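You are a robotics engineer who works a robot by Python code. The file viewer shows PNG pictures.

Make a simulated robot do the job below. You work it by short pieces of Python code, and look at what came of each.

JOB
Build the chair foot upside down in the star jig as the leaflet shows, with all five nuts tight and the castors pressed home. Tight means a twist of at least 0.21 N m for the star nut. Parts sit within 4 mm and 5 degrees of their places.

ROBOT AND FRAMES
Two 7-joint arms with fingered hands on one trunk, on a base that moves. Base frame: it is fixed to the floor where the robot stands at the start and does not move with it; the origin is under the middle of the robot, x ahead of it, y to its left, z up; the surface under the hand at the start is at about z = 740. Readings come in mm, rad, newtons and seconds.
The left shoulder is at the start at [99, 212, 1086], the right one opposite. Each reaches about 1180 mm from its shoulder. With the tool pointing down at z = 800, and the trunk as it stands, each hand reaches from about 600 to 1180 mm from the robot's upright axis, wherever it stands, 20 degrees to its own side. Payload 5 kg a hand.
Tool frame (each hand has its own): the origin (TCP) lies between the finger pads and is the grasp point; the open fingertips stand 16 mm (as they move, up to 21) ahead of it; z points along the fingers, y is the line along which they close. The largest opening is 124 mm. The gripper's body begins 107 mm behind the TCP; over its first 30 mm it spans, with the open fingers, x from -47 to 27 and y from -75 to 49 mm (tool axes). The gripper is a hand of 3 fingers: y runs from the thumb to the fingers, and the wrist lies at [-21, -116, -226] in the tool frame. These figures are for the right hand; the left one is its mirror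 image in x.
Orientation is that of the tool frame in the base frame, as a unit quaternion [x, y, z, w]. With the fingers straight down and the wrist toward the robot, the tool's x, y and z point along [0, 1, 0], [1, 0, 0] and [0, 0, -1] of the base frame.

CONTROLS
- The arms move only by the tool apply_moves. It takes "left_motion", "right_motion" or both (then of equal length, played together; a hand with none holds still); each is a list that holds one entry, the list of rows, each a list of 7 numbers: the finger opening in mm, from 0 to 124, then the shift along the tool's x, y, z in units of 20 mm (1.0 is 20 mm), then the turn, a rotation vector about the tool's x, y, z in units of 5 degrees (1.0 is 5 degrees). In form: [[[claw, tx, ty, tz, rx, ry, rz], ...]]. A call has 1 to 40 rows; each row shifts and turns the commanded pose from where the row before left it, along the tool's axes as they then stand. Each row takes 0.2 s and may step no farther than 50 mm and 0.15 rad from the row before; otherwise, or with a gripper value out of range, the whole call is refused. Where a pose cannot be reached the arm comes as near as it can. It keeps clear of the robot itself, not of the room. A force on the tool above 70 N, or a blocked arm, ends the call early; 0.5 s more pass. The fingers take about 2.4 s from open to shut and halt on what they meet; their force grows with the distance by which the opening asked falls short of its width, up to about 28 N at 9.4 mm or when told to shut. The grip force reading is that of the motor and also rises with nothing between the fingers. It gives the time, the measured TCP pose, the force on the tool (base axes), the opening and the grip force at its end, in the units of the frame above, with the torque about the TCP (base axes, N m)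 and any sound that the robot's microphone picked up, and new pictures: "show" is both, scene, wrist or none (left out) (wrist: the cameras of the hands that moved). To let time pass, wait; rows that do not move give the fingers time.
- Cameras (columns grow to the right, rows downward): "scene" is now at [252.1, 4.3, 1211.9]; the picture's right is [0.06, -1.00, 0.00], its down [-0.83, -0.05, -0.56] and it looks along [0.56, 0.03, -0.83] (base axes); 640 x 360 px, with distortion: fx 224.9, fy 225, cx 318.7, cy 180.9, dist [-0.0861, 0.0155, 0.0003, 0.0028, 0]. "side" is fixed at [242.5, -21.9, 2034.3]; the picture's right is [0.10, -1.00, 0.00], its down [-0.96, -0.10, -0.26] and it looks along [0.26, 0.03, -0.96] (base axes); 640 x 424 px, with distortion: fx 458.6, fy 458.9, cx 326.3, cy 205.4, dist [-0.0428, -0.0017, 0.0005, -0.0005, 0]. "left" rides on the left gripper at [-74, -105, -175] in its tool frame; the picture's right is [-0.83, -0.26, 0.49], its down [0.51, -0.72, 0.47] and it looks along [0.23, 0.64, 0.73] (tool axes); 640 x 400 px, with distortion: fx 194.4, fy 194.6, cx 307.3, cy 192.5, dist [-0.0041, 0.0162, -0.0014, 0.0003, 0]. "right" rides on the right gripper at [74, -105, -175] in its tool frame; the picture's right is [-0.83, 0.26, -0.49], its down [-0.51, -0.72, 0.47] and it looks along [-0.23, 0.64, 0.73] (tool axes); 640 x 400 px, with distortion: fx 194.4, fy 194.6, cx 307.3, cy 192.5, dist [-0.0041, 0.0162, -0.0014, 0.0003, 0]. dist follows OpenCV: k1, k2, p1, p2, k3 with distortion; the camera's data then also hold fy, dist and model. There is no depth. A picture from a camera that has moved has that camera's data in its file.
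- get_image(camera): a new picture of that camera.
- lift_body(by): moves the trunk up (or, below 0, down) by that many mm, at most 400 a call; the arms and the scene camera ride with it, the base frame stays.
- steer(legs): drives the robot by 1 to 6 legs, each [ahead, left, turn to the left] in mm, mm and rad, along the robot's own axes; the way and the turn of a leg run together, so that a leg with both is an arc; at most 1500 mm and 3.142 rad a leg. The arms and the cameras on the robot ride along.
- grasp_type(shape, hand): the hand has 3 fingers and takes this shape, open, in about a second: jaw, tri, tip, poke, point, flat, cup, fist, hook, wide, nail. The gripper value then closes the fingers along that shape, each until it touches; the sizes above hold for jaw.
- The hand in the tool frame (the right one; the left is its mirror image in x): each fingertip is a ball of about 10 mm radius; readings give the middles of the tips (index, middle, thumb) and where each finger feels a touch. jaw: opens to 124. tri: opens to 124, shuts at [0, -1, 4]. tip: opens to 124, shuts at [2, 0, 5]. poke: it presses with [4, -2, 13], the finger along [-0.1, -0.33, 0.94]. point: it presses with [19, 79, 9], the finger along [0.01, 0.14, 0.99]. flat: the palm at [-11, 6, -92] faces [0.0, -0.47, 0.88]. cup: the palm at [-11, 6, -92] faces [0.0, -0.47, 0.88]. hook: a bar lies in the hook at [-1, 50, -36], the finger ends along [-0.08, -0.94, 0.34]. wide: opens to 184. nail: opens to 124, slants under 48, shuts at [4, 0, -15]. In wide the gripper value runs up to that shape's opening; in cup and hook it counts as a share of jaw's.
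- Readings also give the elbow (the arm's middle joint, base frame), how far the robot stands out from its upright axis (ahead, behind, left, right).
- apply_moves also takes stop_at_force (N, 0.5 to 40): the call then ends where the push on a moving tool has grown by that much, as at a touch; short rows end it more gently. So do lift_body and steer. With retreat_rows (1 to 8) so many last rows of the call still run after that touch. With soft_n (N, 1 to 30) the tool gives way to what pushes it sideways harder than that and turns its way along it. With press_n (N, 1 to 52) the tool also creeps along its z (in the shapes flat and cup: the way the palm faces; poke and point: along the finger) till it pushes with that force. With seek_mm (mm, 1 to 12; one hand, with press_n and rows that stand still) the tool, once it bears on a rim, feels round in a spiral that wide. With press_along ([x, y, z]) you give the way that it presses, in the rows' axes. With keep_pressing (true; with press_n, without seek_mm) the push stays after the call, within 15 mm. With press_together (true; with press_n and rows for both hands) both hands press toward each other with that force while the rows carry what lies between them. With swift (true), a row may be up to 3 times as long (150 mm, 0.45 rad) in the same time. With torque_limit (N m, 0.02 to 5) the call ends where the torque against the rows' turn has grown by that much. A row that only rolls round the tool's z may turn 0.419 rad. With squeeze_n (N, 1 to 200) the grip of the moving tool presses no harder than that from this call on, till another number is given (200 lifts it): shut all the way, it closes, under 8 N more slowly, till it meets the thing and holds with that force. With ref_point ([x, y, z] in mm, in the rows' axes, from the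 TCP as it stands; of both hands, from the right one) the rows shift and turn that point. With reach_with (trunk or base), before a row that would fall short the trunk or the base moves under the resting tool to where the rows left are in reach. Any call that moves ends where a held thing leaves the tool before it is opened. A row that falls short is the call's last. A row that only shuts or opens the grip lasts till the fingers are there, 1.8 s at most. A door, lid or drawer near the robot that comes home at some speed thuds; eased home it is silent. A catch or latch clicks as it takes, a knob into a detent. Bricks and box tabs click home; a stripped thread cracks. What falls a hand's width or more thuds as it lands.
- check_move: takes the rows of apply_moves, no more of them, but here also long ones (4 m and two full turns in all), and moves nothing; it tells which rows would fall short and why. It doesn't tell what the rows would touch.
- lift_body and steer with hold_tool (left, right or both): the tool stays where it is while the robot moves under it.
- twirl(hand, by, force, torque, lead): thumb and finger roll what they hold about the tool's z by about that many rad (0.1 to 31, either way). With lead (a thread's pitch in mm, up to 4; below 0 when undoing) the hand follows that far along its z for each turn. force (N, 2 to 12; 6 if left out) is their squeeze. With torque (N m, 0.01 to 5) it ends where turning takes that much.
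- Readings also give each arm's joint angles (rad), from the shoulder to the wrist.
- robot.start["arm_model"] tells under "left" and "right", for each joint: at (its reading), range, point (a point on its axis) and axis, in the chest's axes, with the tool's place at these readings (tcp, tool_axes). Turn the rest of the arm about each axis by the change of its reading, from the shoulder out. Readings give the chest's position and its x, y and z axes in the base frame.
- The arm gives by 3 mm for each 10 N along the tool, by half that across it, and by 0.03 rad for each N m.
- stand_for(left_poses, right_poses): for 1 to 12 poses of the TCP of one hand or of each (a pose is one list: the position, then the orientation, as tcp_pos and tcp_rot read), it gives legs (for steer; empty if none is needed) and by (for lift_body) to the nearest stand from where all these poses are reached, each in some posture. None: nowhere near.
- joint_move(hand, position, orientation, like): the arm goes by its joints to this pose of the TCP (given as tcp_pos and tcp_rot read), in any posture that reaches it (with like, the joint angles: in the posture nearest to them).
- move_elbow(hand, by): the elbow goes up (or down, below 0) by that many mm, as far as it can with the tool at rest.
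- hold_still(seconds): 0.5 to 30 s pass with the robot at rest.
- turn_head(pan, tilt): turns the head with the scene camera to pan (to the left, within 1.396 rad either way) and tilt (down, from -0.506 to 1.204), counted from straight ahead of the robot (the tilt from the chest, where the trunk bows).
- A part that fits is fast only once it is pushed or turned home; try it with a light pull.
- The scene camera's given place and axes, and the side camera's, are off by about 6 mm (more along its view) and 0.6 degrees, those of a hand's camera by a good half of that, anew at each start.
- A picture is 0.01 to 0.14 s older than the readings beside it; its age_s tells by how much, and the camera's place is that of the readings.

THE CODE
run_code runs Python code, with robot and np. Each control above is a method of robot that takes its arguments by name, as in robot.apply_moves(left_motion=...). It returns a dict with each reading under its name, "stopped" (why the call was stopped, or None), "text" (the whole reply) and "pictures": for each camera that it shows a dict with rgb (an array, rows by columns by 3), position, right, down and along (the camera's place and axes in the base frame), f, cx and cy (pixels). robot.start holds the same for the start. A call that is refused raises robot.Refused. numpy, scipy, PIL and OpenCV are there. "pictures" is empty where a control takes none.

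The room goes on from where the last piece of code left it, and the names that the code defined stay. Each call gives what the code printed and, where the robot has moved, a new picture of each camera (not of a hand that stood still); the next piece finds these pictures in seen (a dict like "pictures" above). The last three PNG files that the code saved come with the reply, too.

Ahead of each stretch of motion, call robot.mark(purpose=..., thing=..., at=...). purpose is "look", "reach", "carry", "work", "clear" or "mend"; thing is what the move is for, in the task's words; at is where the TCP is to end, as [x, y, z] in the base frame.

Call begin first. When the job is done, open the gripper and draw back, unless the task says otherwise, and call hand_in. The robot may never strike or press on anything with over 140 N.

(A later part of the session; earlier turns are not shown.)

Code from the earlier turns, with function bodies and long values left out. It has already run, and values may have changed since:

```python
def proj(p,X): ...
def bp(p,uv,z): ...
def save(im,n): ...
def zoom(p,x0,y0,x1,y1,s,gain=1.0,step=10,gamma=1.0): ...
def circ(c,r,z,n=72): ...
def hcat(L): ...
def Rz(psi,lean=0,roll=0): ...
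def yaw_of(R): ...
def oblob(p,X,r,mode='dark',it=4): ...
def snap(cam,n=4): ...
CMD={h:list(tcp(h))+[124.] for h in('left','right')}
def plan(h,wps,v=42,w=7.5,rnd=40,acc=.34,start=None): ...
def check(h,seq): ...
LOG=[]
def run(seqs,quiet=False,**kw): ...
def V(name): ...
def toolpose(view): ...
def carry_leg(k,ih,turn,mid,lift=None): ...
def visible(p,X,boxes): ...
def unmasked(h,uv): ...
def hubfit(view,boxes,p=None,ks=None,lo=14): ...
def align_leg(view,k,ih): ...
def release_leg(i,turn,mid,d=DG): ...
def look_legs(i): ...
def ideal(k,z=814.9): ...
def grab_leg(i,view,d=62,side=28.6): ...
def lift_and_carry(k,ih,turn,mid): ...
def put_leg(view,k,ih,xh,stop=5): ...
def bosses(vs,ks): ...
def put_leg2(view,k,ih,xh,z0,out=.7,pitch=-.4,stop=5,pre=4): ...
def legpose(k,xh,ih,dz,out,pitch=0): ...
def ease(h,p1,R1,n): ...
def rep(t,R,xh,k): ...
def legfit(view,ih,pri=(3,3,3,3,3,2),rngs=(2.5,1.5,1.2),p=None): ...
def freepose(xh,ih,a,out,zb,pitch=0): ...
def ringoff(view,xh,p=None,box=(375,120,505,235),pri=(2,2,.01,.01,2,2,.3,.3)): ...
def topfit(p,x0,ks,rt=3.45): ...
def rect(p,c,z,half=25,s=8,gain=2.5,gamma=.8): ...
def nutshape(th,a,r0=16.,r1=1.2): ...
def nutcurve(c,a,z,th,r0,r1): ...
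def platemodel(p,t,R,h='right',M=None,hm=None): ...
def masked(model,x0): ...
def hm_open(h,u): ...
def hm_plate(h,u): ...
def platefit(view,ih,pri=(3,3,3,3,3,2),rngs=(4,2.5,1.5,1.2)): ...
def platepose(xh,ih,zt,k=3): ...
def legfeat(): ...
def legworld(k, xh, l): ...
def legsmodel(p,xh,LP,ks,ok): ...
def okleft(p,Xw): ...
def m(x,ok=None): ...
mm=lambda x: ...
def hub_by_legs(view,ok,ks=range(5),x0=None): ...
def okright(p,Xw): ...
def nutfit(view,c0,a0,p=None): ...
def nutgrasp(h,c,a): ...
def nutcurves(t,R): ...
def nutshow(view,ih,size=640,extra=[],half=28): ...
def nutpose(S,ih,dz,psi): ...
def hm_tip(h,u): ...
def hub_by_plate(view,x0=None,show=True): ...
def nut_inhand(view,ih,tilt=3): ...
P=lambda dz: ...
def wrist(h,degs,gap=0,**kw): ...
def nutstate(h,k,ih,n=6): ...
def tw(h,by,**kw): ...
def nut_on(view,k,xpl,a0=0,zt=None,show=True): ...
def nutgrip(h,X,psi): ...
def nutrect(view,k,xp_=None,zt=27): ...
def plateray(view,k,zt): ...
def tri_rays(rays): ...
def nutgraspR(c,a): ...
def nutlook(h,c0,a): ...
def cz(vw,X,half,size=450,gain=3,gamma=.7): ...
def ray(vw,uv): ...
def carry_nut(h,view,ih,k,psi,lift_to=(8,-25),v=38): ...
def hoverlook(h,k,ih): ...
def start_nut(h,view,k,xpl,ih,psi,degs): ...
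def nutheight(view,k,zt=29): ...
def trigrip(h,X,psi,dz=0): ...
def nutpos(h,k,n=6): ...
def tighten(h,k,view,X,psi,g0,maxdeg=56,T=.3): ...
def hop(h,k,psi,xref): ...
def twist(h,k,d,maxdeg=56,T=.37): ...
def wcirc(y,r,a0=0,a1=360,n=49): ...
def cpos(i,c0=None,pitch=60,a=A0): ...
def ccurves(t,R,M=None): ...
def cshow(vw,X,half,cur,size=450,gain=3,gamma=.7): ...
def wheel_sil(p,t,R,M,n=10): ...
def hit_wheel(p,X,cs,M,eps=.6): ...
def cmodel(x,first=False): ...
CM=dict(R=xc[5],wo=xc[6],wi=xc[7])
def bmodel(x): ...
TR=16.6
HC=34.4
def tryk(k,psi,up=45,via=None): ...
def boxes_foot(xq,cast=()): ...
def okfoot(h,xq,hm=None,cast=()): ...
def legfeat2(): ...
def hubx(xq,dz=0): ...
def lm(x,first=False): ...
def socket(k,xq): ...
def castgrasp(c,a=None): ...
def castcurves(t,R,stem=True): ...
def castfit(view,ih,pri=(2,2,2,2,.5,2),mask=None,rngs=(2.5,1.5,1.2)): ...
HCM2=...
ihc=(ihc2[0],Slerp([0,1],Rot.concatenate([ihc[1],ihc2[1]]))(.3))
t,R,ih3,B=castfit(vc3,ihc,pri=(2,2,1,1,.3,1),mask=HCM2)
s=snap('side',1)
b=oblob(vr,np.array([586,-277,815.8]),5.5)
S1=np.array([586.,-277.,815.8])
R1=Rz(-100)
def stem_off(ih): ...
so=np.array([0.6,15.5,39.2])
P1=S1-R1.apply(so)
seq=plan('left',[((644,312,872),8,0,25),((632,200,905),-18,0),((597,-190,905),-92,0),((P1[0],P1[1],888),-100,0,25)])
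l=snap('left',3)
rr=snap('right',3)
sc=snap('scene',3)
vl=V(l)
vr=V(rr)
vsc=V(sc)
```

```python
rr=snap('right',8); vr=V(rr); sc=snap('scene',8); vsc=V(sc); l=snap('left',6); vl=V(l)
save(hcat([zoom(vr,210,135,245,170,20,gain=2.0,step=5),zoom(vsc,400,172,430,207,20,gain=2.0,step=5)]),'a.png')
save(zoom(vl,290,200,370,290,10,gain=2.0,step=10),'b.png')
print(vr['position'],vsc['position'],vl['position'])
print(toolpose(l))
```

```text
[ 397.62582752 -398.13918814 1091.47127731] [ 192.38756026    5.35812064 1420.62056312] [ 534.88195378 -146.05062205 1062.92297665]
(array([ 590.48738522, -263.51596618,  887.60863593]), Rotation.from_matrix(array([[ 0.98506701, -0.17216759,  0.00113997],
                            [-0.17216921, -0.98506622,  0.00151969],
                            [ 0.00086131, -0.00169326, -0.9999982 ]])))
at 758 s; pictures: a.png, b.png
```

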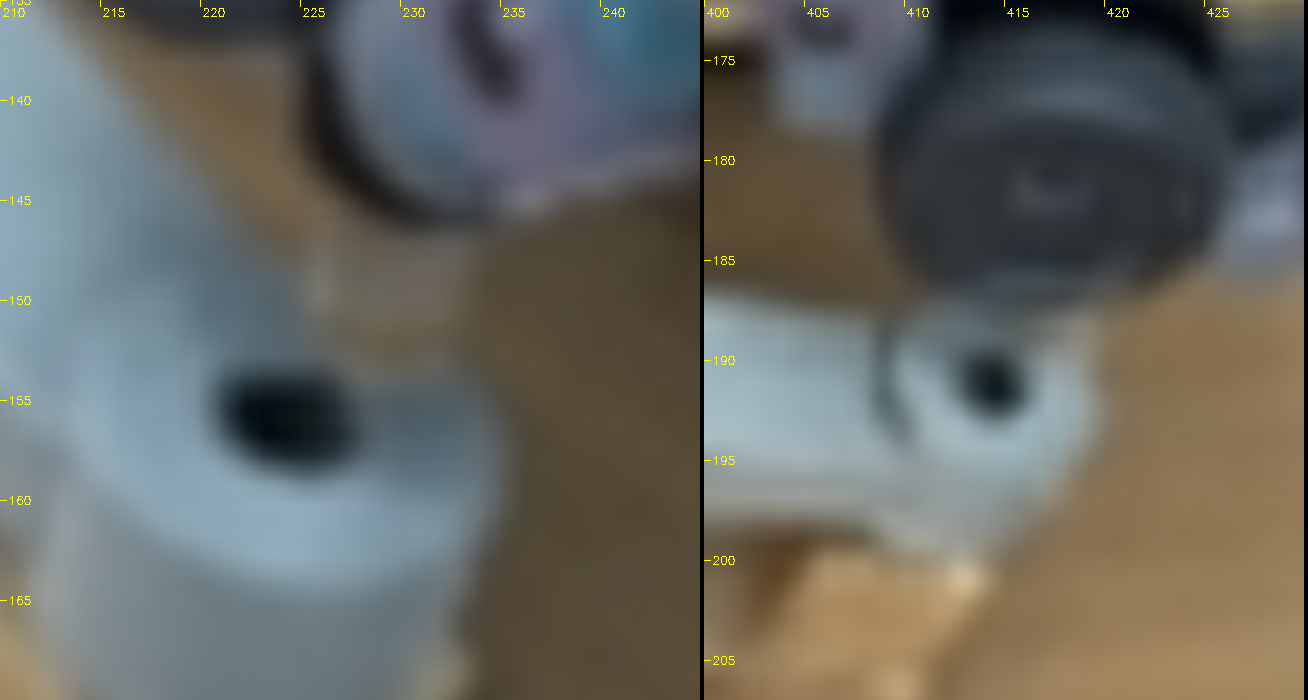

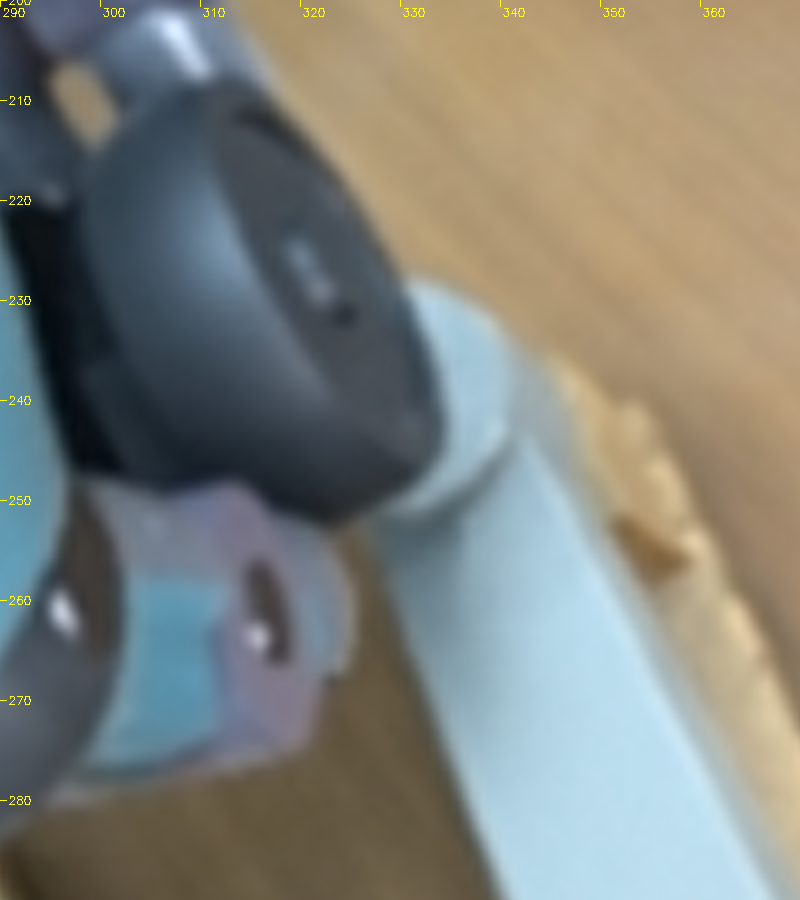

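```python
from scipy.optimize import least_squares
hr=np.array([224.2,156.1]); tr_=np.array([229.2,152.0]); hs=np.array([414.4,191.3]); ts=np.array([417.6,189.3])
Hr=bp(vr,hr,815.8); Hs=bp(vsc,hs,815.8); print(Hr,Hs)
f=lambda d: np.r_[np.ravel(proj(vr,Hr+d))-tr_,np.ravel(proj(vsc,Hs+d))-ts]
o=least_squares(f,[0,0,5]); print(o.x,o.fun)
for dz in (4,6,8,10,12):
    o=least_squares(lambda d:f(np.r_[d,dz]),[0,0]); print(dz,o.x,o.fun)
# boss in left camera
pts=[(331.5,228.3),(336,229.8),(339.3,232.3),(341,238),(340.3,243),(336.5,248),(332,250.7)]
P=np.array([bp(vl,p,815.8) for p in pts])
o=least_squares(lambda x:np.hypot(P[:,0]-x[0],P[:,1]-x[1])-x[2],[586,-277,16]); print(o.x,o.fun)
o2=least_squares(lambda x:np.hypot(P[:,0]-x[0],P[:,1]-x[1])-17,[586,-277]); print(o2.x,o2.fun)
p,R=toolpose(l); print('stem pred',p+R.apply(stem_off(ihc)),p+R.apply(stem_off(ih3)))
print(CM if 'CM' in globals() else None, TR,HC)
t_,R_,ih4,img=castfit(l,ihc,mask=HCM2); print(t_,ih4[0],np.degrees((ih4[1]*ihc[1].inv()).as_rotvec()))
save(img,'a.png')
cv=castcurves(t_,R_)
save(hcat([cshow(rr,np.array([586,-275,845.]),35,cv+[circ((586,-277),17,815.8),circ((586,-277),5.5,815.8)],size=600,gain=2),cshow(sc,np.array([586,-275,845.]),22,cv+[circ((586,-277),17,815.8),circ((586,-277),5.5,815.8)],size=600,gain=2)]),'b.png')
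```

```text
[ 585.77078316 -275.50347869  815.8       ] [ 586.1042805  -276.41108671  815.8       ]
[ 1.12332612 -5.26688622 15.27451071] [-0.2764025   0.2750089   0.08184544 -0.76807359]
4 [ 7.98681351 -2.54584812] [ 0.20589236  1.59243363 -2.40428866 -0.72818824]
6 [ 6.770249   -3.01780879] [ 0.11864629  1.36162496 -1.97302247 -0.73558652]
8 [ 5.55331663 -3.49433995] [ 0.03210531  1.12956594 -1.53761705 -0.74286004]
10 [ 4.33597433 -3.97548734] [-0.0537133   0.89626037 -1.09801767 -0.74999572]
12 [ 3.11818999 -4.46130145] [-0.138785    0.6617114  -0.654168   -0.75698287]
[ 584.78035198 -275.69505065   16.11038606] [ 0.1383858  -0.35473192  0.21886731 -0.00906871  0.15475782 -0.26020302  0.11199272]
[ 585.78473347 -276.28139154] [-0.54475768 -0.53909399  0.3358437   0.26432043  0.32798846 -0.46007728 -0.56836602]
stem pred [ 587.97134291 -278.58121948  848.48605193] [ 588.07749435 -277.23141442  847.82241307]
{'R': np.float64(23.46477509757212), 'wo': np.float64(21.67409902647554), 'wi': np.float64(6.294286880073527)} 16.6 34.4
efit n 29 med 0.14 out 0 x [-1.58  0.41  0.62 -1.83 -0.   -0.13] sd [0.78 0.55 1.67 0.49 0.5  0.57]
castor in tool [ 0.94 -2.69  4.01] turn [ 0.2 -2.7 -0.1]
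[ 591.88142871 -261.01958793  883.60886659] [ 0.93998173 -2.69233433  4.00514502] [-0.00926942 -1.82969081  0.12507183]
at 758 s; pictures: a.png, b.png
```

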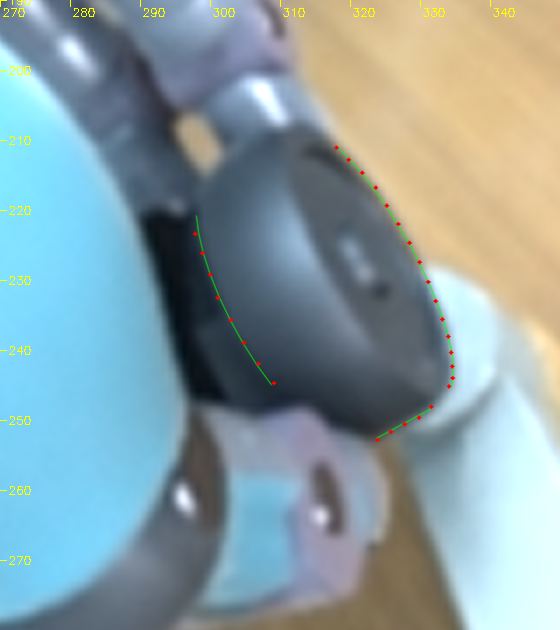

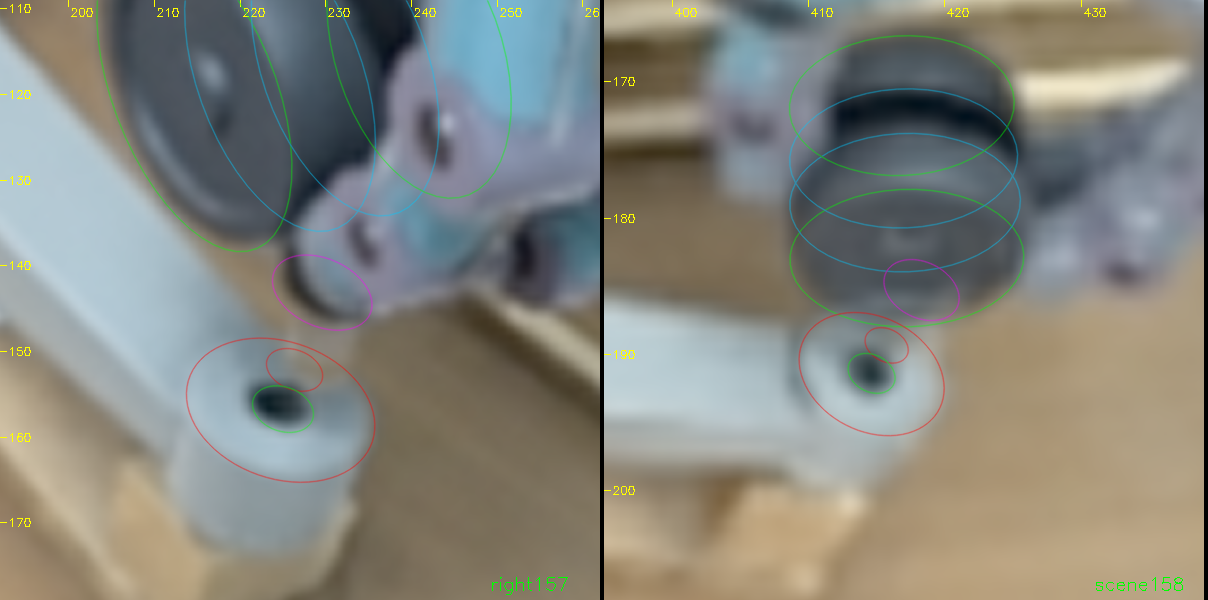

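```python
v0=V('right153'); v1=V(rr)
print(v0['position'],v1['position'],v0['along'],v1['along'])
import cv2
def crop(v,x0,y0,x1,y1,s): return cv2.resize(v['f32'][y0:y1,x0:x1].astype(np.float32),None,fx=s,fy=s,interpolation=cv2.INTER_CUBIC)
a=crop(v0,212,132,244,168,20); b=crop(v1,212,132,244,168,20)
# chroma picture
def chroma(x): 
    c=(x[...,0]-x[...,2])/(x.sum(2)+1e-3); return c
cb=chroma(b); ca=chroma(a)
n=lambda c,lo,hi: np.clip((c-lo)/(hi-lo)*255,0,255).astype(np.uint8)
g=lambda c: np.dstack([c]*3)
save(hcat([np.clip(a*2.2,0,255).astype(np.uint8),np.clip((b-25)*5,0,255).astype(np.uint8),g(n(cb,-0.05,0.22))]),'a.png')
np.set_printoptions(linewidth=250)
print(np.arange(222,237))
for y in range(143,158): print(y,np.round(chroma(v1['f32'][y:y+1,222:237])[0]*100).astype(int), np.round(v1['f32'][y,222:237].mean(1)).astype(int))
v1=V(sc)
b=crop(v1,404,180,428,200,30)
save(hcat([np.clip((b-25)*3,0,255).astype(np.uint8),g(n(chroma(b),-0.08,0.22))]),'b.png')
```

```text
[ 396.02560228 -398.14499181 1091.9681888 ] [ 397.62582752 -398.13918814 1091.47127731] [ 0.67851143 -0.05808978 -0.73228944] [ 0.67796498 -0.05949728 -0.73268244]
[222 223 224 225 226 227 228 229 230 231 232 233 234 235 236]
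143 [ 13  14  13  12  12   6  -2  -4  -6  -9 -11 -10  -8  -6  -6] [47 47 45 37 20 12 21 36 45 45 44 46 50 53 54]
144 [11 13 13 12 11 10  5 -1 -3 -5 -8 -8 -8 -6 -5] [47 47 47 44 33 20 13 22 37 44 43 43 42 47 53]
145 [ 8 12 13 13 11  9  7  5  0 -3 -5 -6 -6 -4 -2] [47 47 47 47 44 35 23 16 21 30 36 38 37 47 56]
146 [ 3  9 12 12 10  9  7  6  4  1 -1 -2 -1  0  2] [48 45 45 46 48 44 37 30 25 25 29 32 33 39 43]
147 [-2  3  8  9  8  8  7  6  5  4  3  3  4  6  8] [48 46 44 46 50 47 44 42 41 41 43 43 38 37 36]
148 [-6 -2  2  4  5  6  6  6  5  5  4  5  8 11 12] [49 48 47 48 53 49 47 47 47 48 48 46 39 36 35]
149 [-8 -6 -3  1  3  5  5  5  5  5  6  7 11 13 13] [51 49 49 51 57 51 48 49 49 49 48 44 37 35 35]
150 [-9 -8 -6 -1  3  5  5  5  5  6  7  9 12 14 14] [52 50 48 51 56 52 50 50 50 50 49 43 38 35 36]
151 [-9 -9 -7 -3  2  6  7  7  7  8  8 10 12 14 14] [53 50 49 50 50 48 49 50 48 48 47 42 38 37 36]
152 [-9 -9 -8 -4  0  4  7  8  9  9  8 10 12 13 14] [53 51 49 49 49 47 46 46 44 44 44 40 38 38 37]
153 [-9 -9 -8 -6 -2  1  4  6  6  5  4  5  9 12 13] [51 47 47 46 45 48 49 47 46 47 47 41 38 38 38]
154 [-12 -13 -12 -10  -6  -3  -1   0   0  -1  -1  -1   4   9  13] [33 27 27 27 30 39 49 49 48 47 46 43 40 38 37]
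155 [-19 -26 -23 -17 -12  -7  -5  -5  -5  -6  -6  -4  -1   5  11] [18 10 10 13 17 29 43 46 45 45 46 46 43 38 36]
156 [-21 -36 -25 -18 -13 -10  -8  -8  -8  -9  -9  -7  -4   2   9] [16  7  9 12 16 25 40 46 45 46 46 47 47 41 36]
157 [-13 -22 -26 -20 -14 -12  -9  -8  -9 -10  -9  -8  -5   0   7] [32 14  9 12 17 24 39 49 49 48 50 51 50 44 36]
at 758 s; pictures: a.png, b.png
```

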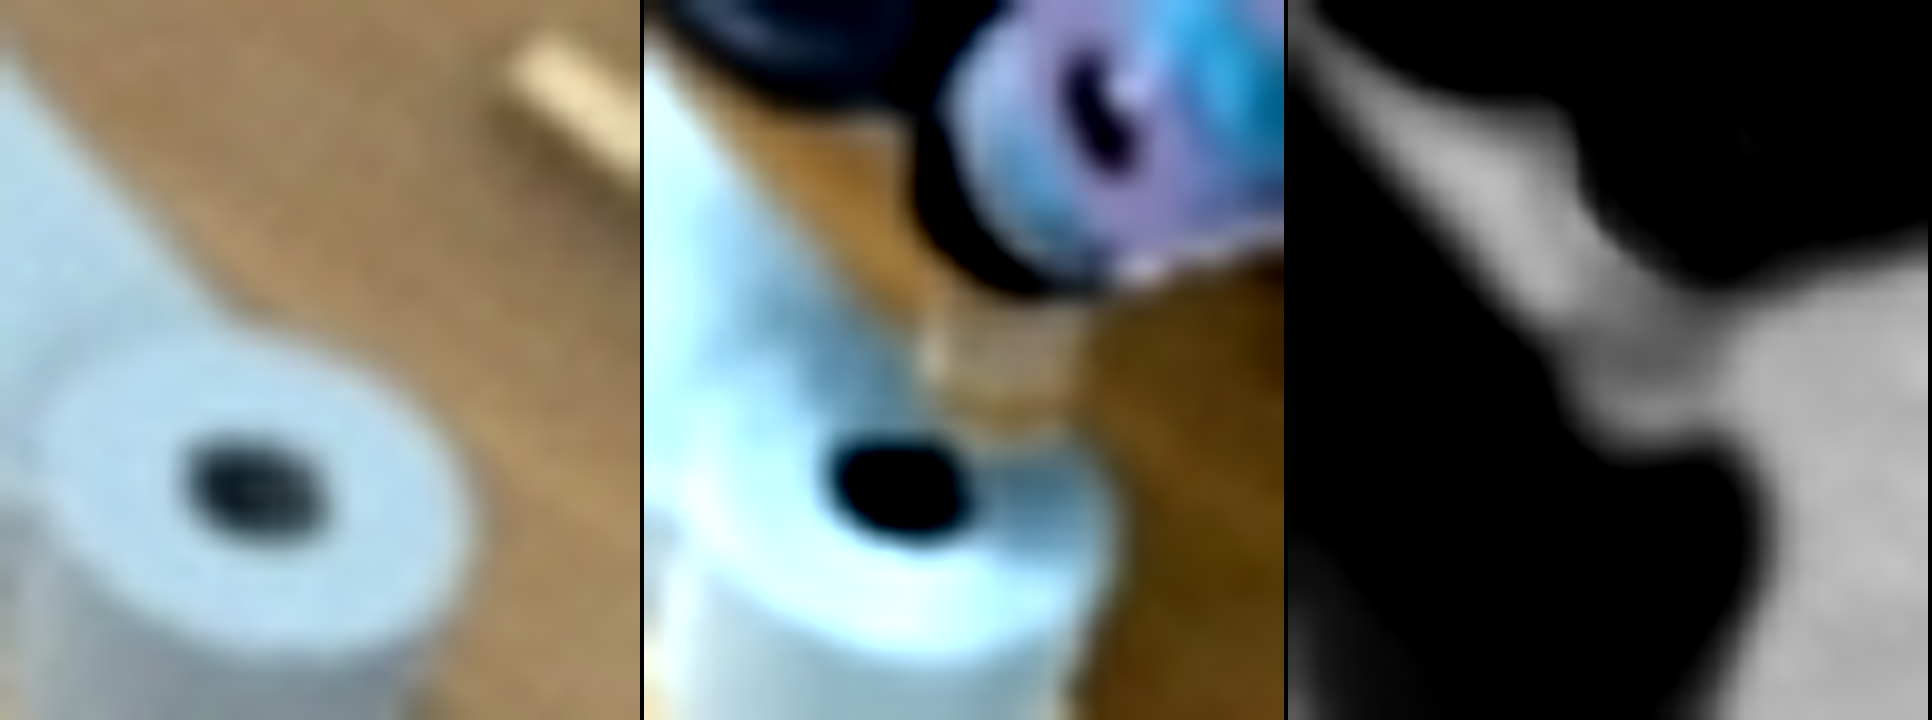

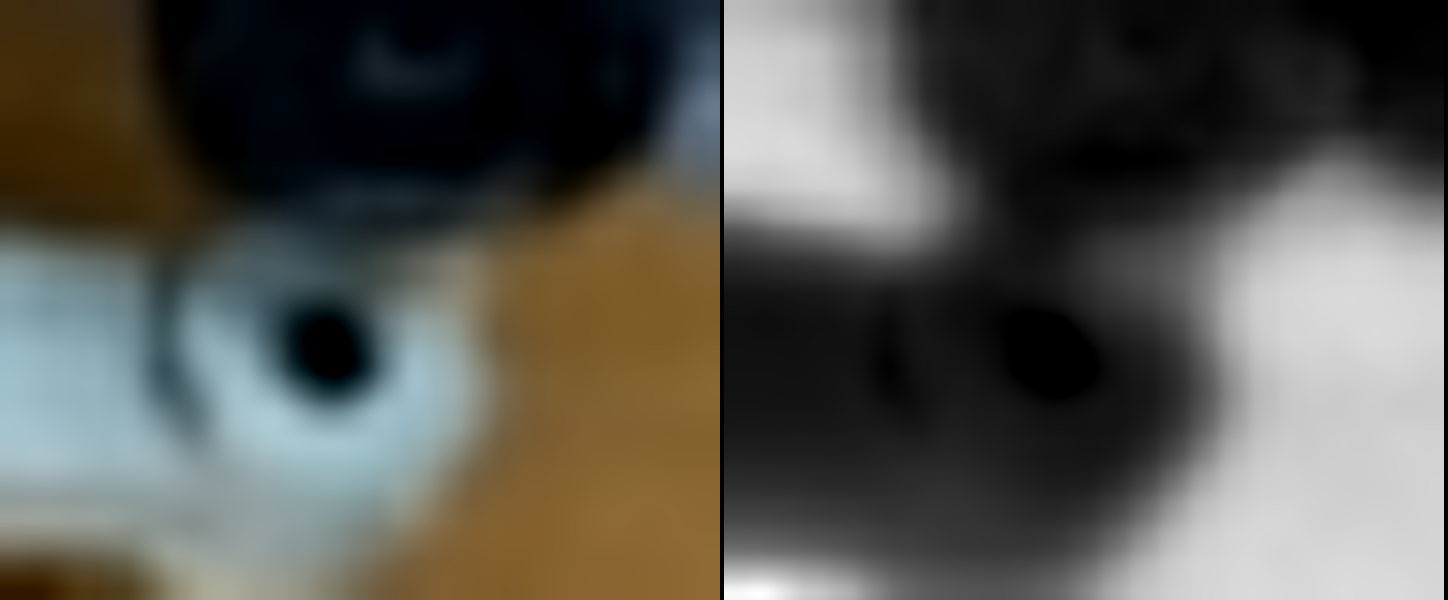

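```python
from scipy.spatial.transform import Rotation as Rot_
R0c=Rot_.from_matrix([[0,1,0],[1,0,0],[0,0,-1]])
def mkih(t,pitch=0,roll=0): return (np.array(t,float),Rot_.from_rotvec(np.radians([-pitch,roll,0]))*R0c)
SL=19.
def tip_off(ih): return ih[0]+ih[1].apply([TR,0,-HC-SL])
ihA=mkih((0.8,-2.6,4.3),3,-0.8)
print(tip_off(ihA))
P,Rn=CMD['left'][0].copy(),CMD['left'][1]
Rw=Rz(-100)*R0c   # wanted castor orientation
Rt=Rw*ihA[1].inv()
tip_cmd=P+Rn.apply(tip_off(ihA))
Pn=tip_cmd+np.array([-2.4,4.6,-8])-Rt.apply(tip_off(ihA))
print(P,Pn)
seq=ease('left',Pn,Rt,3)
r=run({'left':seq})
rr2=snap('right',8); sc2=snap('scene',8); l2=snap('left',4)
save(hcat([zoom(V(rr2),210,135,245,170,20,gain=2.4,step=5),zoom(V(sc2),400,172,430,207,20,gain=2.0,step=5)]),'a.png')
```

```text
[ 0.0608267  16.77189989 56.75286568]
[ 588.1006621  -261.63129092  888.        ] [ 584.39488958 -259.84030278  880.79358866]
t 758.8 stopped None
left [ 586.3 -260.5  880.6] yaw -99.96 tilt [1.28 2.76] F [0.6, 0.5, -1.3] T [0.05, 0.03, -0.03] gap 38.3 gf 28.0
   q [1.822, 0.178, -1.752, 1.588, 1.637, -0.805, -0.417] elb [530.8, 264.3, 1206.2] tips [[-12.1, 27.8, 4.8], [13.4, 28.8, 5.2], [0.6, -30.2, 3.3]]
   err [ 1.91 -0.66 -0.19] [-0.05  0.03  0.02]
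    ['left_touch: [[-11.7, 22.4, 3.6], [13.5, 21.8, 3.9], [1.4, -23.7, 3.5]]', "left joints allow a turn about the tool's z of: [2.618, -3.142]"]
at 759 s; pictures: scene, left, side, a.png
```

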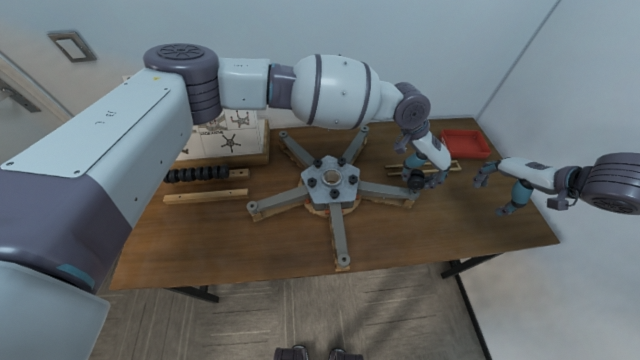

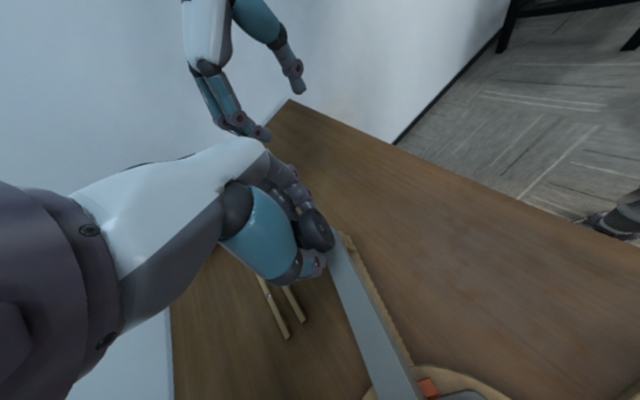

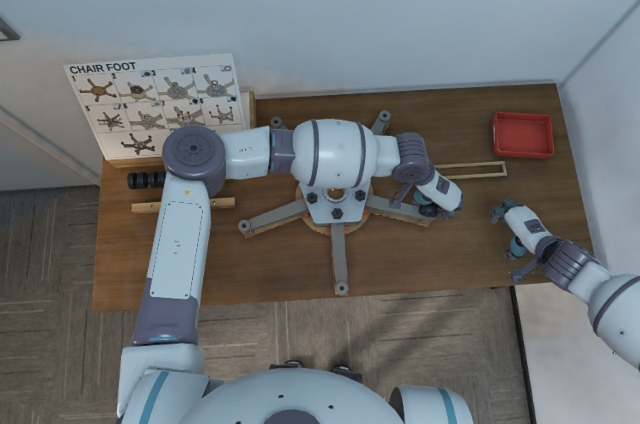

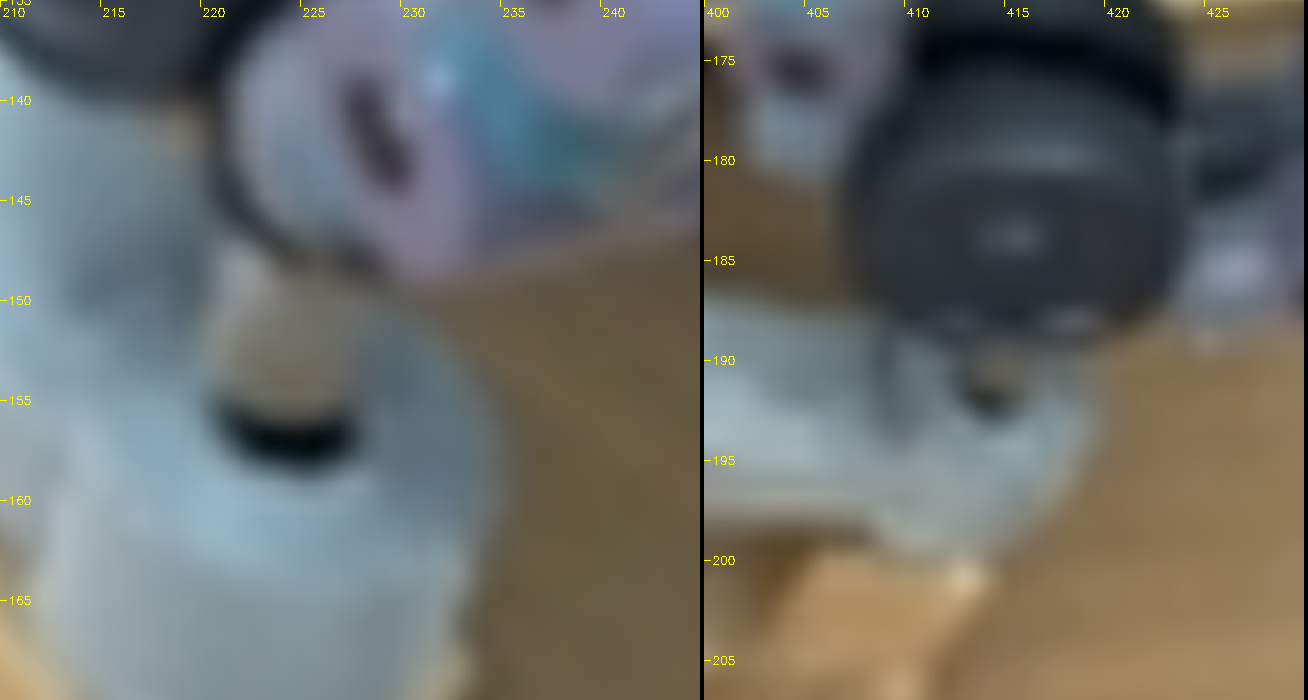

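```python
P,Rn=CMD['left'][0].copy(),CMD['left'][1]
seq=ease('left',P+np.array([0.1,-0.3,-27]),Rn,7)
r=run({'left':seq},stop_at_force=7)
rr3=snap('right',4); sc3=snap('scene',4)
save(hcat([zoom(V(rr3),195,105,265,175,10,gain=2.4,step=5),zoom(V(sc3),400,172,430,207,20,gain=2.0,step=5)]),'a.png')
```

```text
t 760.6 stopped stopped in row 6 (left hand): the force on the tool changed by as much as was asked; the commanded pose now lies on the row's line, as far along as the tool got
left [ 585.8 -260.5  864.8] yaw -99.85 tilt [1.15 2.66] F [-0.1, 0.2, -0.1] T [-0.03, 0.0, -0.01] gap 31.3 gf 28.0
   q [1.808, 0.175, -1.765, 1.576, 1.632, -0.789, -0.428] elb [527.8, 258.9, 1199.8] tips [[-10.9, 25.2, 4.1], [12.0, 25.4, 5.1], [1.1, -25.3, 2.7]]
   err [ 1.31 -0.36 11.01] [-0.16  0.15  0.13]
    ['left_touch: [[-10.2, 22.6, 7.2], [12.0, 21.5, 3.8], [1.1, -21.9, 2.0]]', "left joints allow a turn about the tool's z of: [2.618, -3.142]", "stopped in row 6 (left hand): the force on the tool changed by as much as was asked; the commanded pose now lies on the row's line, as far along as the tool got"]
at 761 s; pictures: scene, left, side, a.png
```

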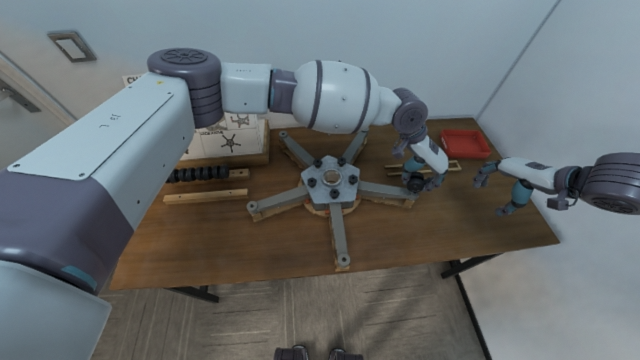

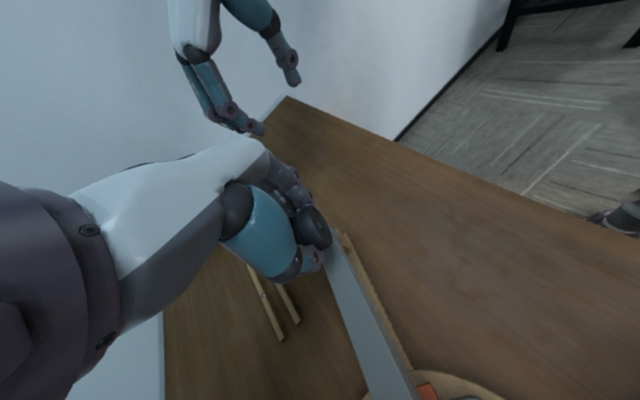

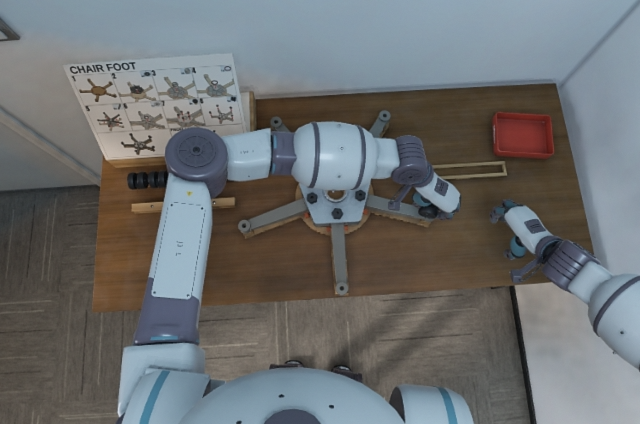

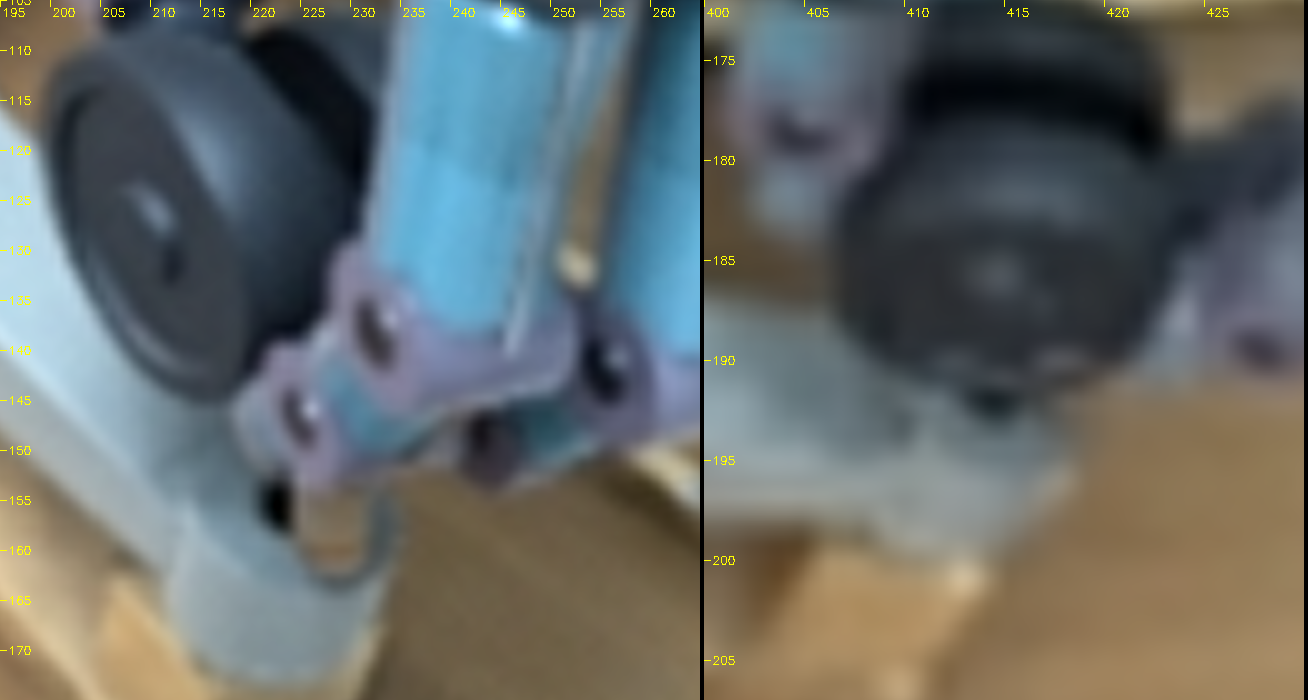

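```python
rr3=snap('right',8); sc3=snap('scene',8); l3=snap('left',6); sd3=snap('side',6)
save(hcat([zoom(V(rr3),195,100,265,180,12,gain=2.6,step=5),zoom(V(rr2),195,100,265,180,12,gain=2.6,step=5)]),'a.png')
save(hcat([zoom(V(l3),280,190,360,290,9,gain=2.4,step=10),zoom(V(l2),280,190,360,290,9,gain=2.4,step=10)]),'b.png')
save(hcat([zoom(V(sd3),410,185,460,235,14,gain=2.0,step=5),zoom(V(sc3),395,160,445,210,14,gain=2.0,step=5)]),'c.png')
print(bp(V(rr3),(228.3,160.3),815.8),bp(V(rr3),(224.2,156.1),815.8))
print(LOG[-1] if isinstance(LOG[-1],str) else type(LOG[-1]))
print(r['text'])
```

```text
[ 585.08080599 -285.30281634  815.8       ] [ 585.78943423 -275.66306301  815.8       ]
t: 760.6
left_tcp_pos: [585.8, -260.5, 864.8]
left_tcp_rot: [0.996, -0.086, 0.008, -0.024]
left_wrist_force: [-0.1, 0.2, -0.1]
left_torque: [-0.03, 0.0, -0.01]
left_finger_gap: 31.3
left_grip_force: 28.0
left_shape: tri
left_fingertips: [[-10.9, 25.2, 4.1], [12.0, 25.4, 5.1], [1.1, -25.3, 2.7]]
left_touch: [[-10.2, 22.6, 7.2], [12.0, 21.5, 3.8], [1.1, -21.9, 2.0]]
left_joint angles: [1.808, 0.175, -1.765, 1.576, 1.632, -0.789, -0.428]
left_elbow: [527.8, 258.9, 1199.8]
right_tcp_pos: [519.8, -441.1, 914.2]
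right_tcp_rot: [0.611, 0.792, -0.001, 0.0]
right_wrist_force: [-0.2, 0.0, 0.3]
right_torque: [-0.02, -0.01, 0.01]
right_finger_gap: 67.9
right_grip_force: 0.1
right_shape: tri
right_fingertips: [[11.8, 45.1, 4.7], [-12.4, 44.0, 4.8], [-1.0, -45.0, 3.7]]
right_joint angles: [0.262, 1.874, -0.436, 2.224, 0.84, -0.391, 0.901]
right_elbow: [109.9, -672.6, 1407.2]
left joints allow a turn about the tool's z of: [2.618, -3.142]
trunk travel left (down, up): [-475.0, 89.0]
robot x, y, heading: [-2.8, -2.3, 0.001]
stands out: [701.0, 260.0, 336.0, 763.0]
chest position: [41.4, -0.4, 1291.6]
chest axes: [[0.9206, 0.0, -0.3905], [0.0, 1.0, 0.0], [0.3905, 0.0, 0.9206]]
head pan, tilt: [0.058, 0.976]
stopped in row 6 (left hand): the force on the tool changed by as much as was asked; the commanded pose now lies on the row's line, as far along as the tool got
t: 760.6
left_tcp_pos: [585.8, -260.5, 864.8]
left_tcp_rot: [0.996, -0.086, 0.008, -0.024]
left_wrist_force: [-0.1, 0.2, -0.1]
left_torque: [-0.03, 0.0, -0.01]
left_finger_gap: 31.3
left_grip_force: 28.0
left_shape: tri
left_fingertips: [[-10.9, 25.2, 4.1], [12.0, 25.4, 5.1], [1.1, -25.3, 2.7]]
left_touch: [[-10.2, 22.6, 7.2], [12.0, 21.5, 3.8], [1.1, -21.9, 2.0]]
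left_joint angles: [1.808, 0.175, -1.765, 1.576, 1.632, -0.789, -0.428]
left_elbow: [527.8, 258.9, 1199.8]
right_tcp_pos: [519.8, -441.1, 914.2]
right_tcp_rot: [0.611, 0.792, -0.001, 0.0]
right_wrist_force: [-0.2, 0.0, 0.3]
right_torque: [-0.02, -0.01, 0.01]
right_finger_gap: 67.9
right_grip_force: 0.1
right_shape: tri
right_fingertips: [[11.8, 45.1, 4.7], [-12.4, 44.0, 4.8], [-1.0, -45.0, 3.7]]
right_joint angles: [0.262, 1.874, -0.436, 2.224, 0.84, -0.391, 0.901]
right_elbow: [109.9, -672.6, 1407.2]
left joints allow a turn about the tool's z of: [2.618, -3.142]
trunk travel left (down, up): [-475.0, 89.0]
robot x, y, heading: [-2.8, -2.3, 0.001]
stands out: [701.0, 260.0, 336.0, 763.0]
chest position: [41.4, -0.4, 1291.6]
chest axes: [[0.9206, 0.0, -0.3905], [0.0, 1.0, 0.0], [0.3905, 0.0, 0.9206]]
head pan, tilt: [0.058, 0.976]
stopped in row 6 (left hand): the force on the tool changed by as much as was asked; the commanded pose now lies on the row's line, as far along as the tool got
at 761 s; pictures: a.png, b.png, c.png
```

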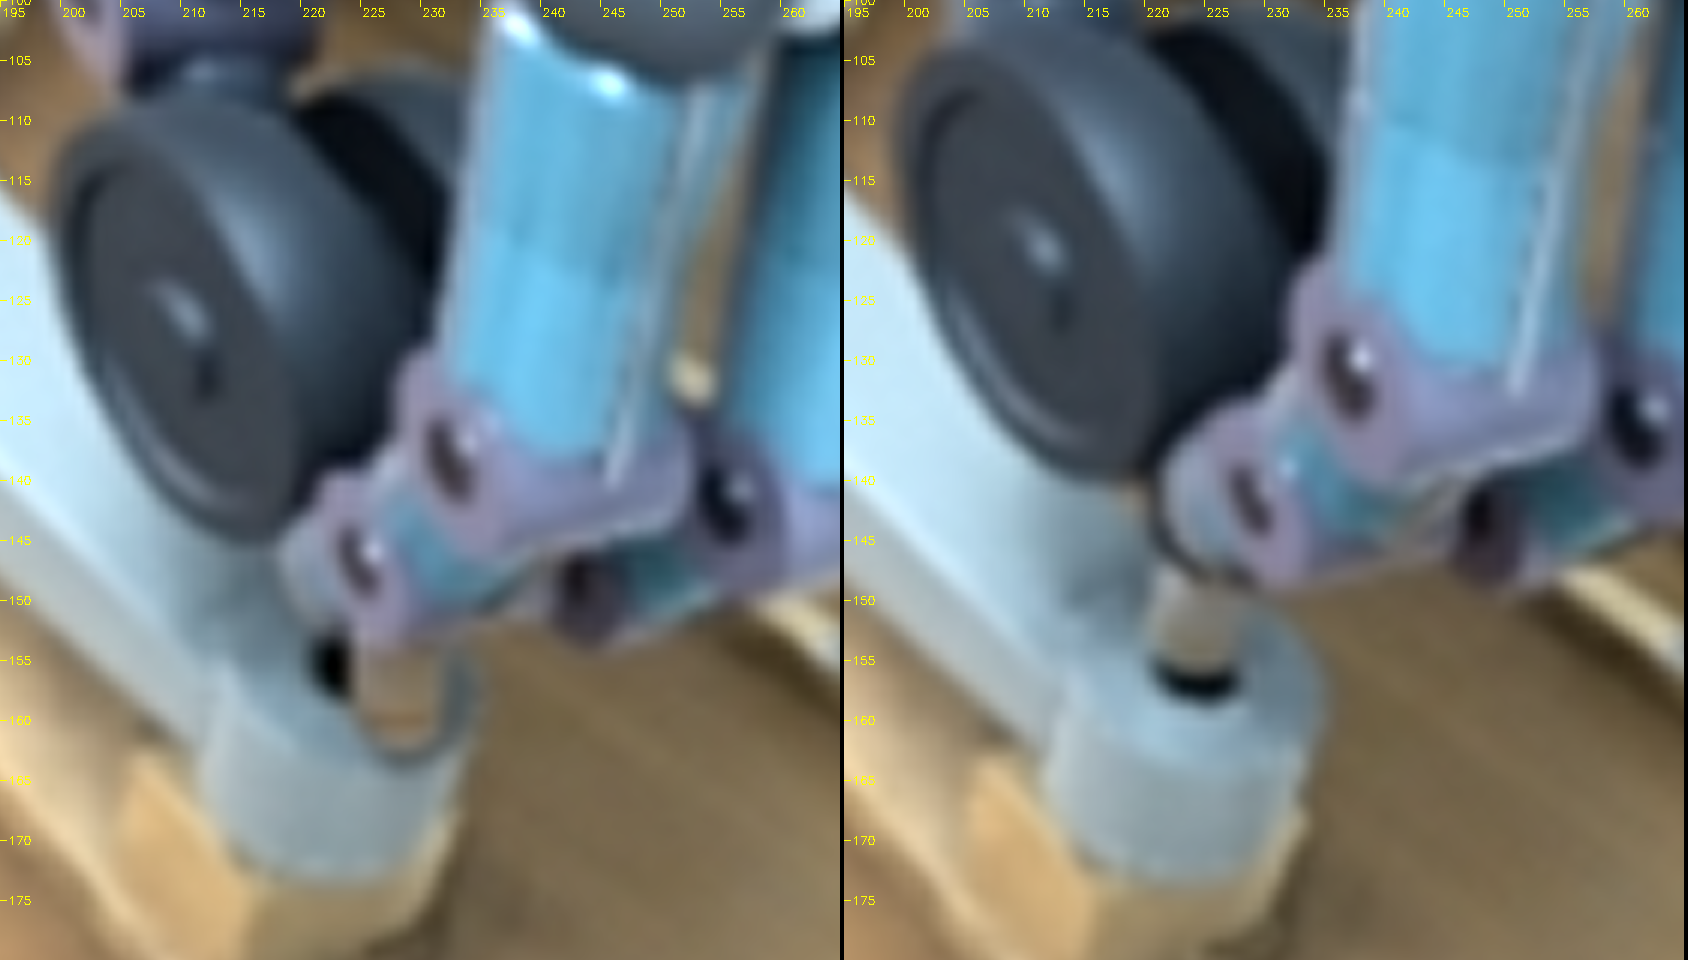

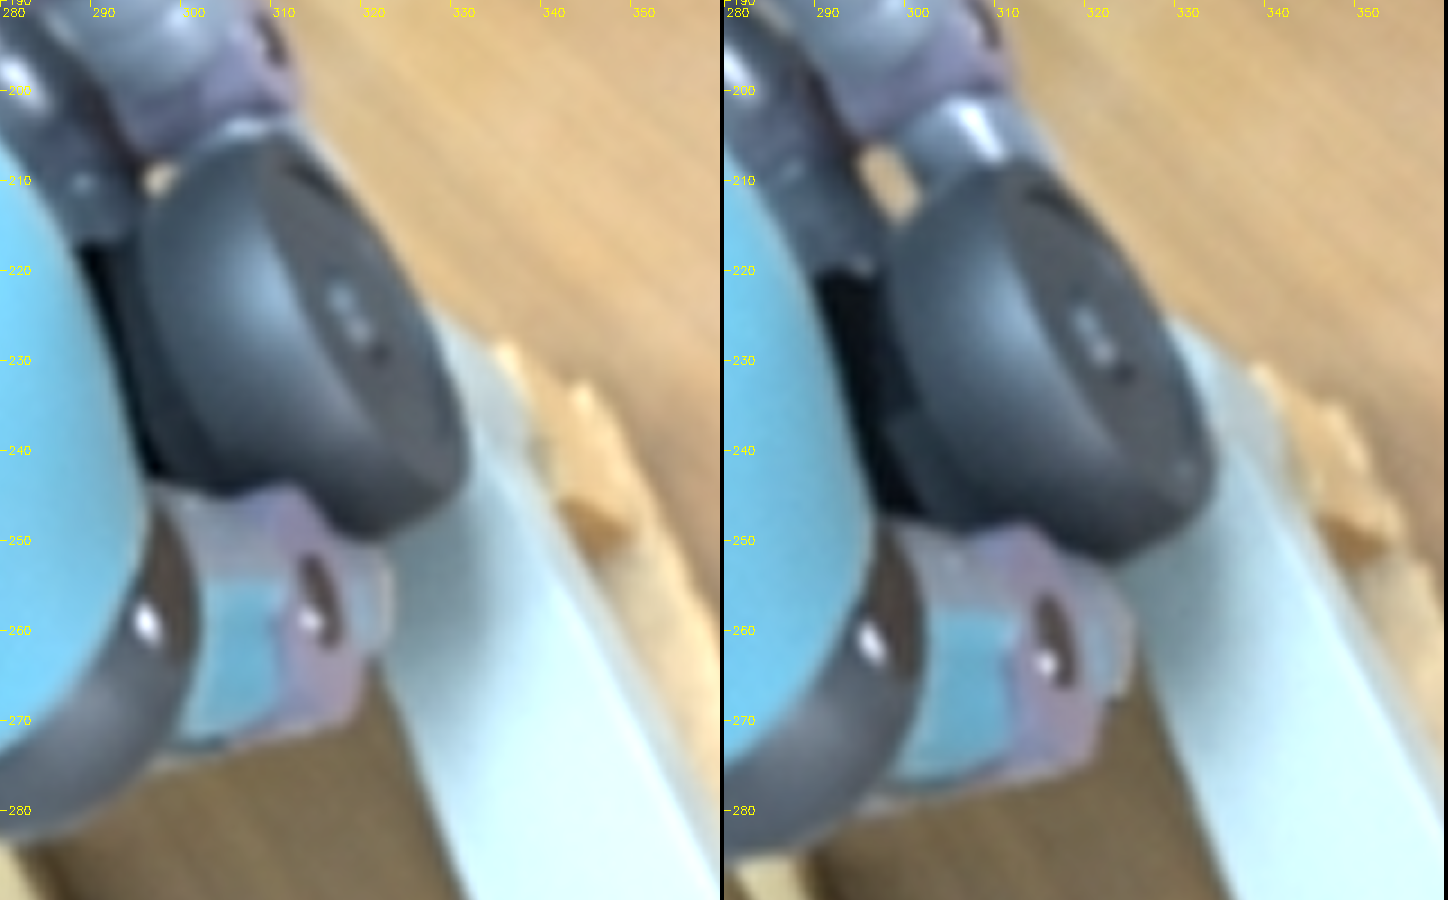

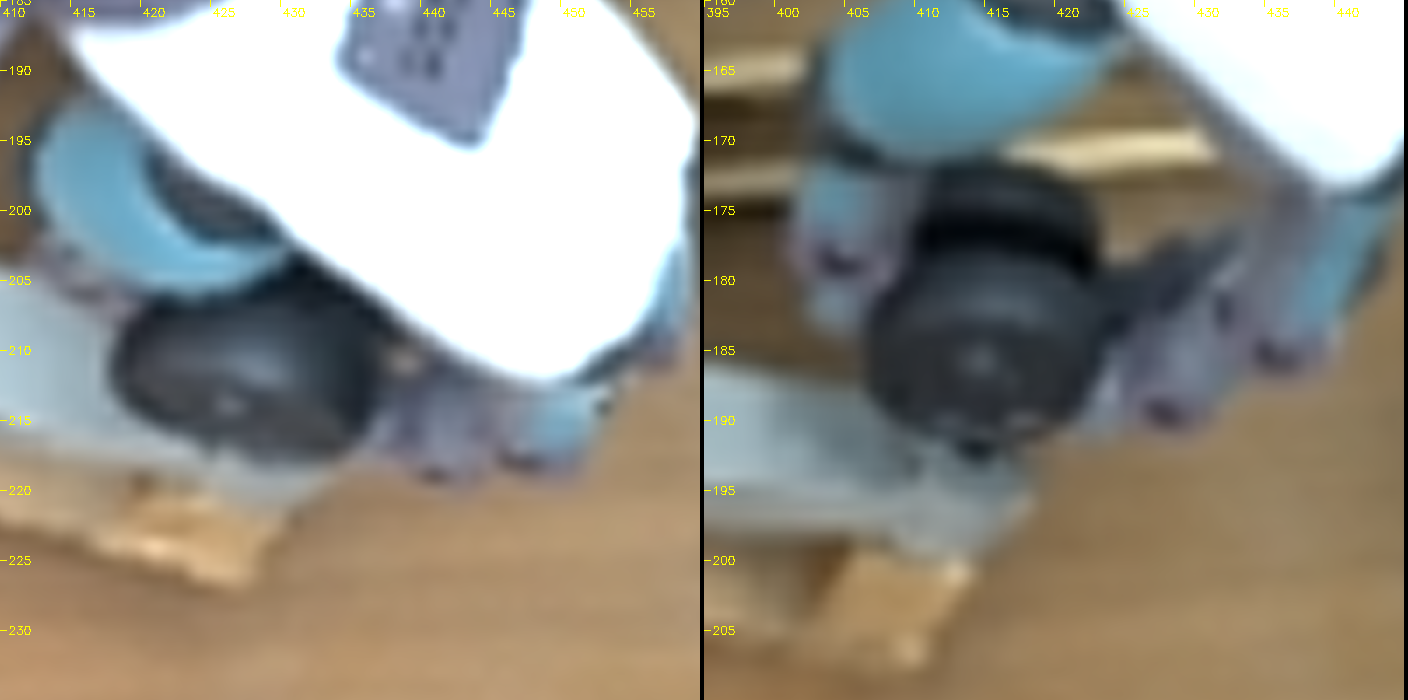

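```python
t2,R2,ih_2,img2=castfit(l2,ihA,mask=HCM2)
t3,R3,ih_3,img3=castfit(l3,mkih((0.8,0,1),3,-0.8),pri=(3,3,3,2,0.5,2),mask=HCM2,rngs=(3.5,2,1.2))
save(hcat([img2,img3]),'a.png')
print(t2,t3)
# axle cap triangulation (centre between highlight and dark spot)
caps={'before':[(rr2,(212.2,123.2)),(sc2,(415.3,183.6)),(l2,(322.0,228.8))],
      'after':[(rr3,(211.2,129.2)),(sc3,(414.7,186.0)),(l3,(319.9,226.3)),(sd3,(426.3,213.6))],
      'first':[(rr,(217.0,120.0)),(sc,(417.2,181.6)),(l,(322.0,228.7))]}
for k,ob in caps.items():
    f=lambda X: np.concatenate([np.ravel(proj(V(v),X))-u for v,u in ob])
    o=least_squares(f,[570,-258,870]); print(k,o.x,np.round(o.fun,1))
cv=castcurves(t3,R3)
save(hcat([cshow(rr3,np.array([586,-270,845.]),38,cv+[circ((586,-277),17,815.8),circ((586,-277),5.5,815.8)],size=600,gain=2),cshow(sc3,np.array([586,-270,845.]),22,cv+[circ((586,-277),17,815.8),circ((586,-277),5.5,815.8)],size=600,gain=2),cshow(sd3,np.array([586,-270,845.]),22,cv+[circ((586,-277),17,815.8),circ((586,-277),5.5,815.8)],size=600,gain=2)]),'b.png')
```

```text
efit n 28 med 0.16 out 0 x [-0.44 -0.    0.8  -1.85 -0.   -0.05] sd [0.67 0.54 1.69 0.49 0.5  0.58]
castor in tool [ 0.81 -3.08  3.53] turn [-3.  -2.6  0.1]
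efit n 27 med 0.11 out 0 x [-1.17  0.22  1.58 -0.77  0.   -0.75] sd [0.91 0.76 2.29 0.62 0.5  0.56]
castor in tool [ 1.04 -1.25 -0.52] turn [-3.  -1.5  0.8]
[ 587.1349887  -257.32911535  878.35437623] [ 587.00504925 -259.49497617  866.72503359]
before [ 569.64914609 -254.10807673  876.47617787] [-1.   0.3 -0.2  1.2 -1.3  0.1]
after [ 568.94609836 -255.21850497  866.07748173] [-0.8  0.3 -0.5  0.9 -1.2  0.1  0.   0.4]
first [ 573.84084384 -257.15059801  883.24491104] [-0.9  0.3 -0.5  0.7 -1.2 -0.1]
at 761 s; pictures: a.png, b.png
```

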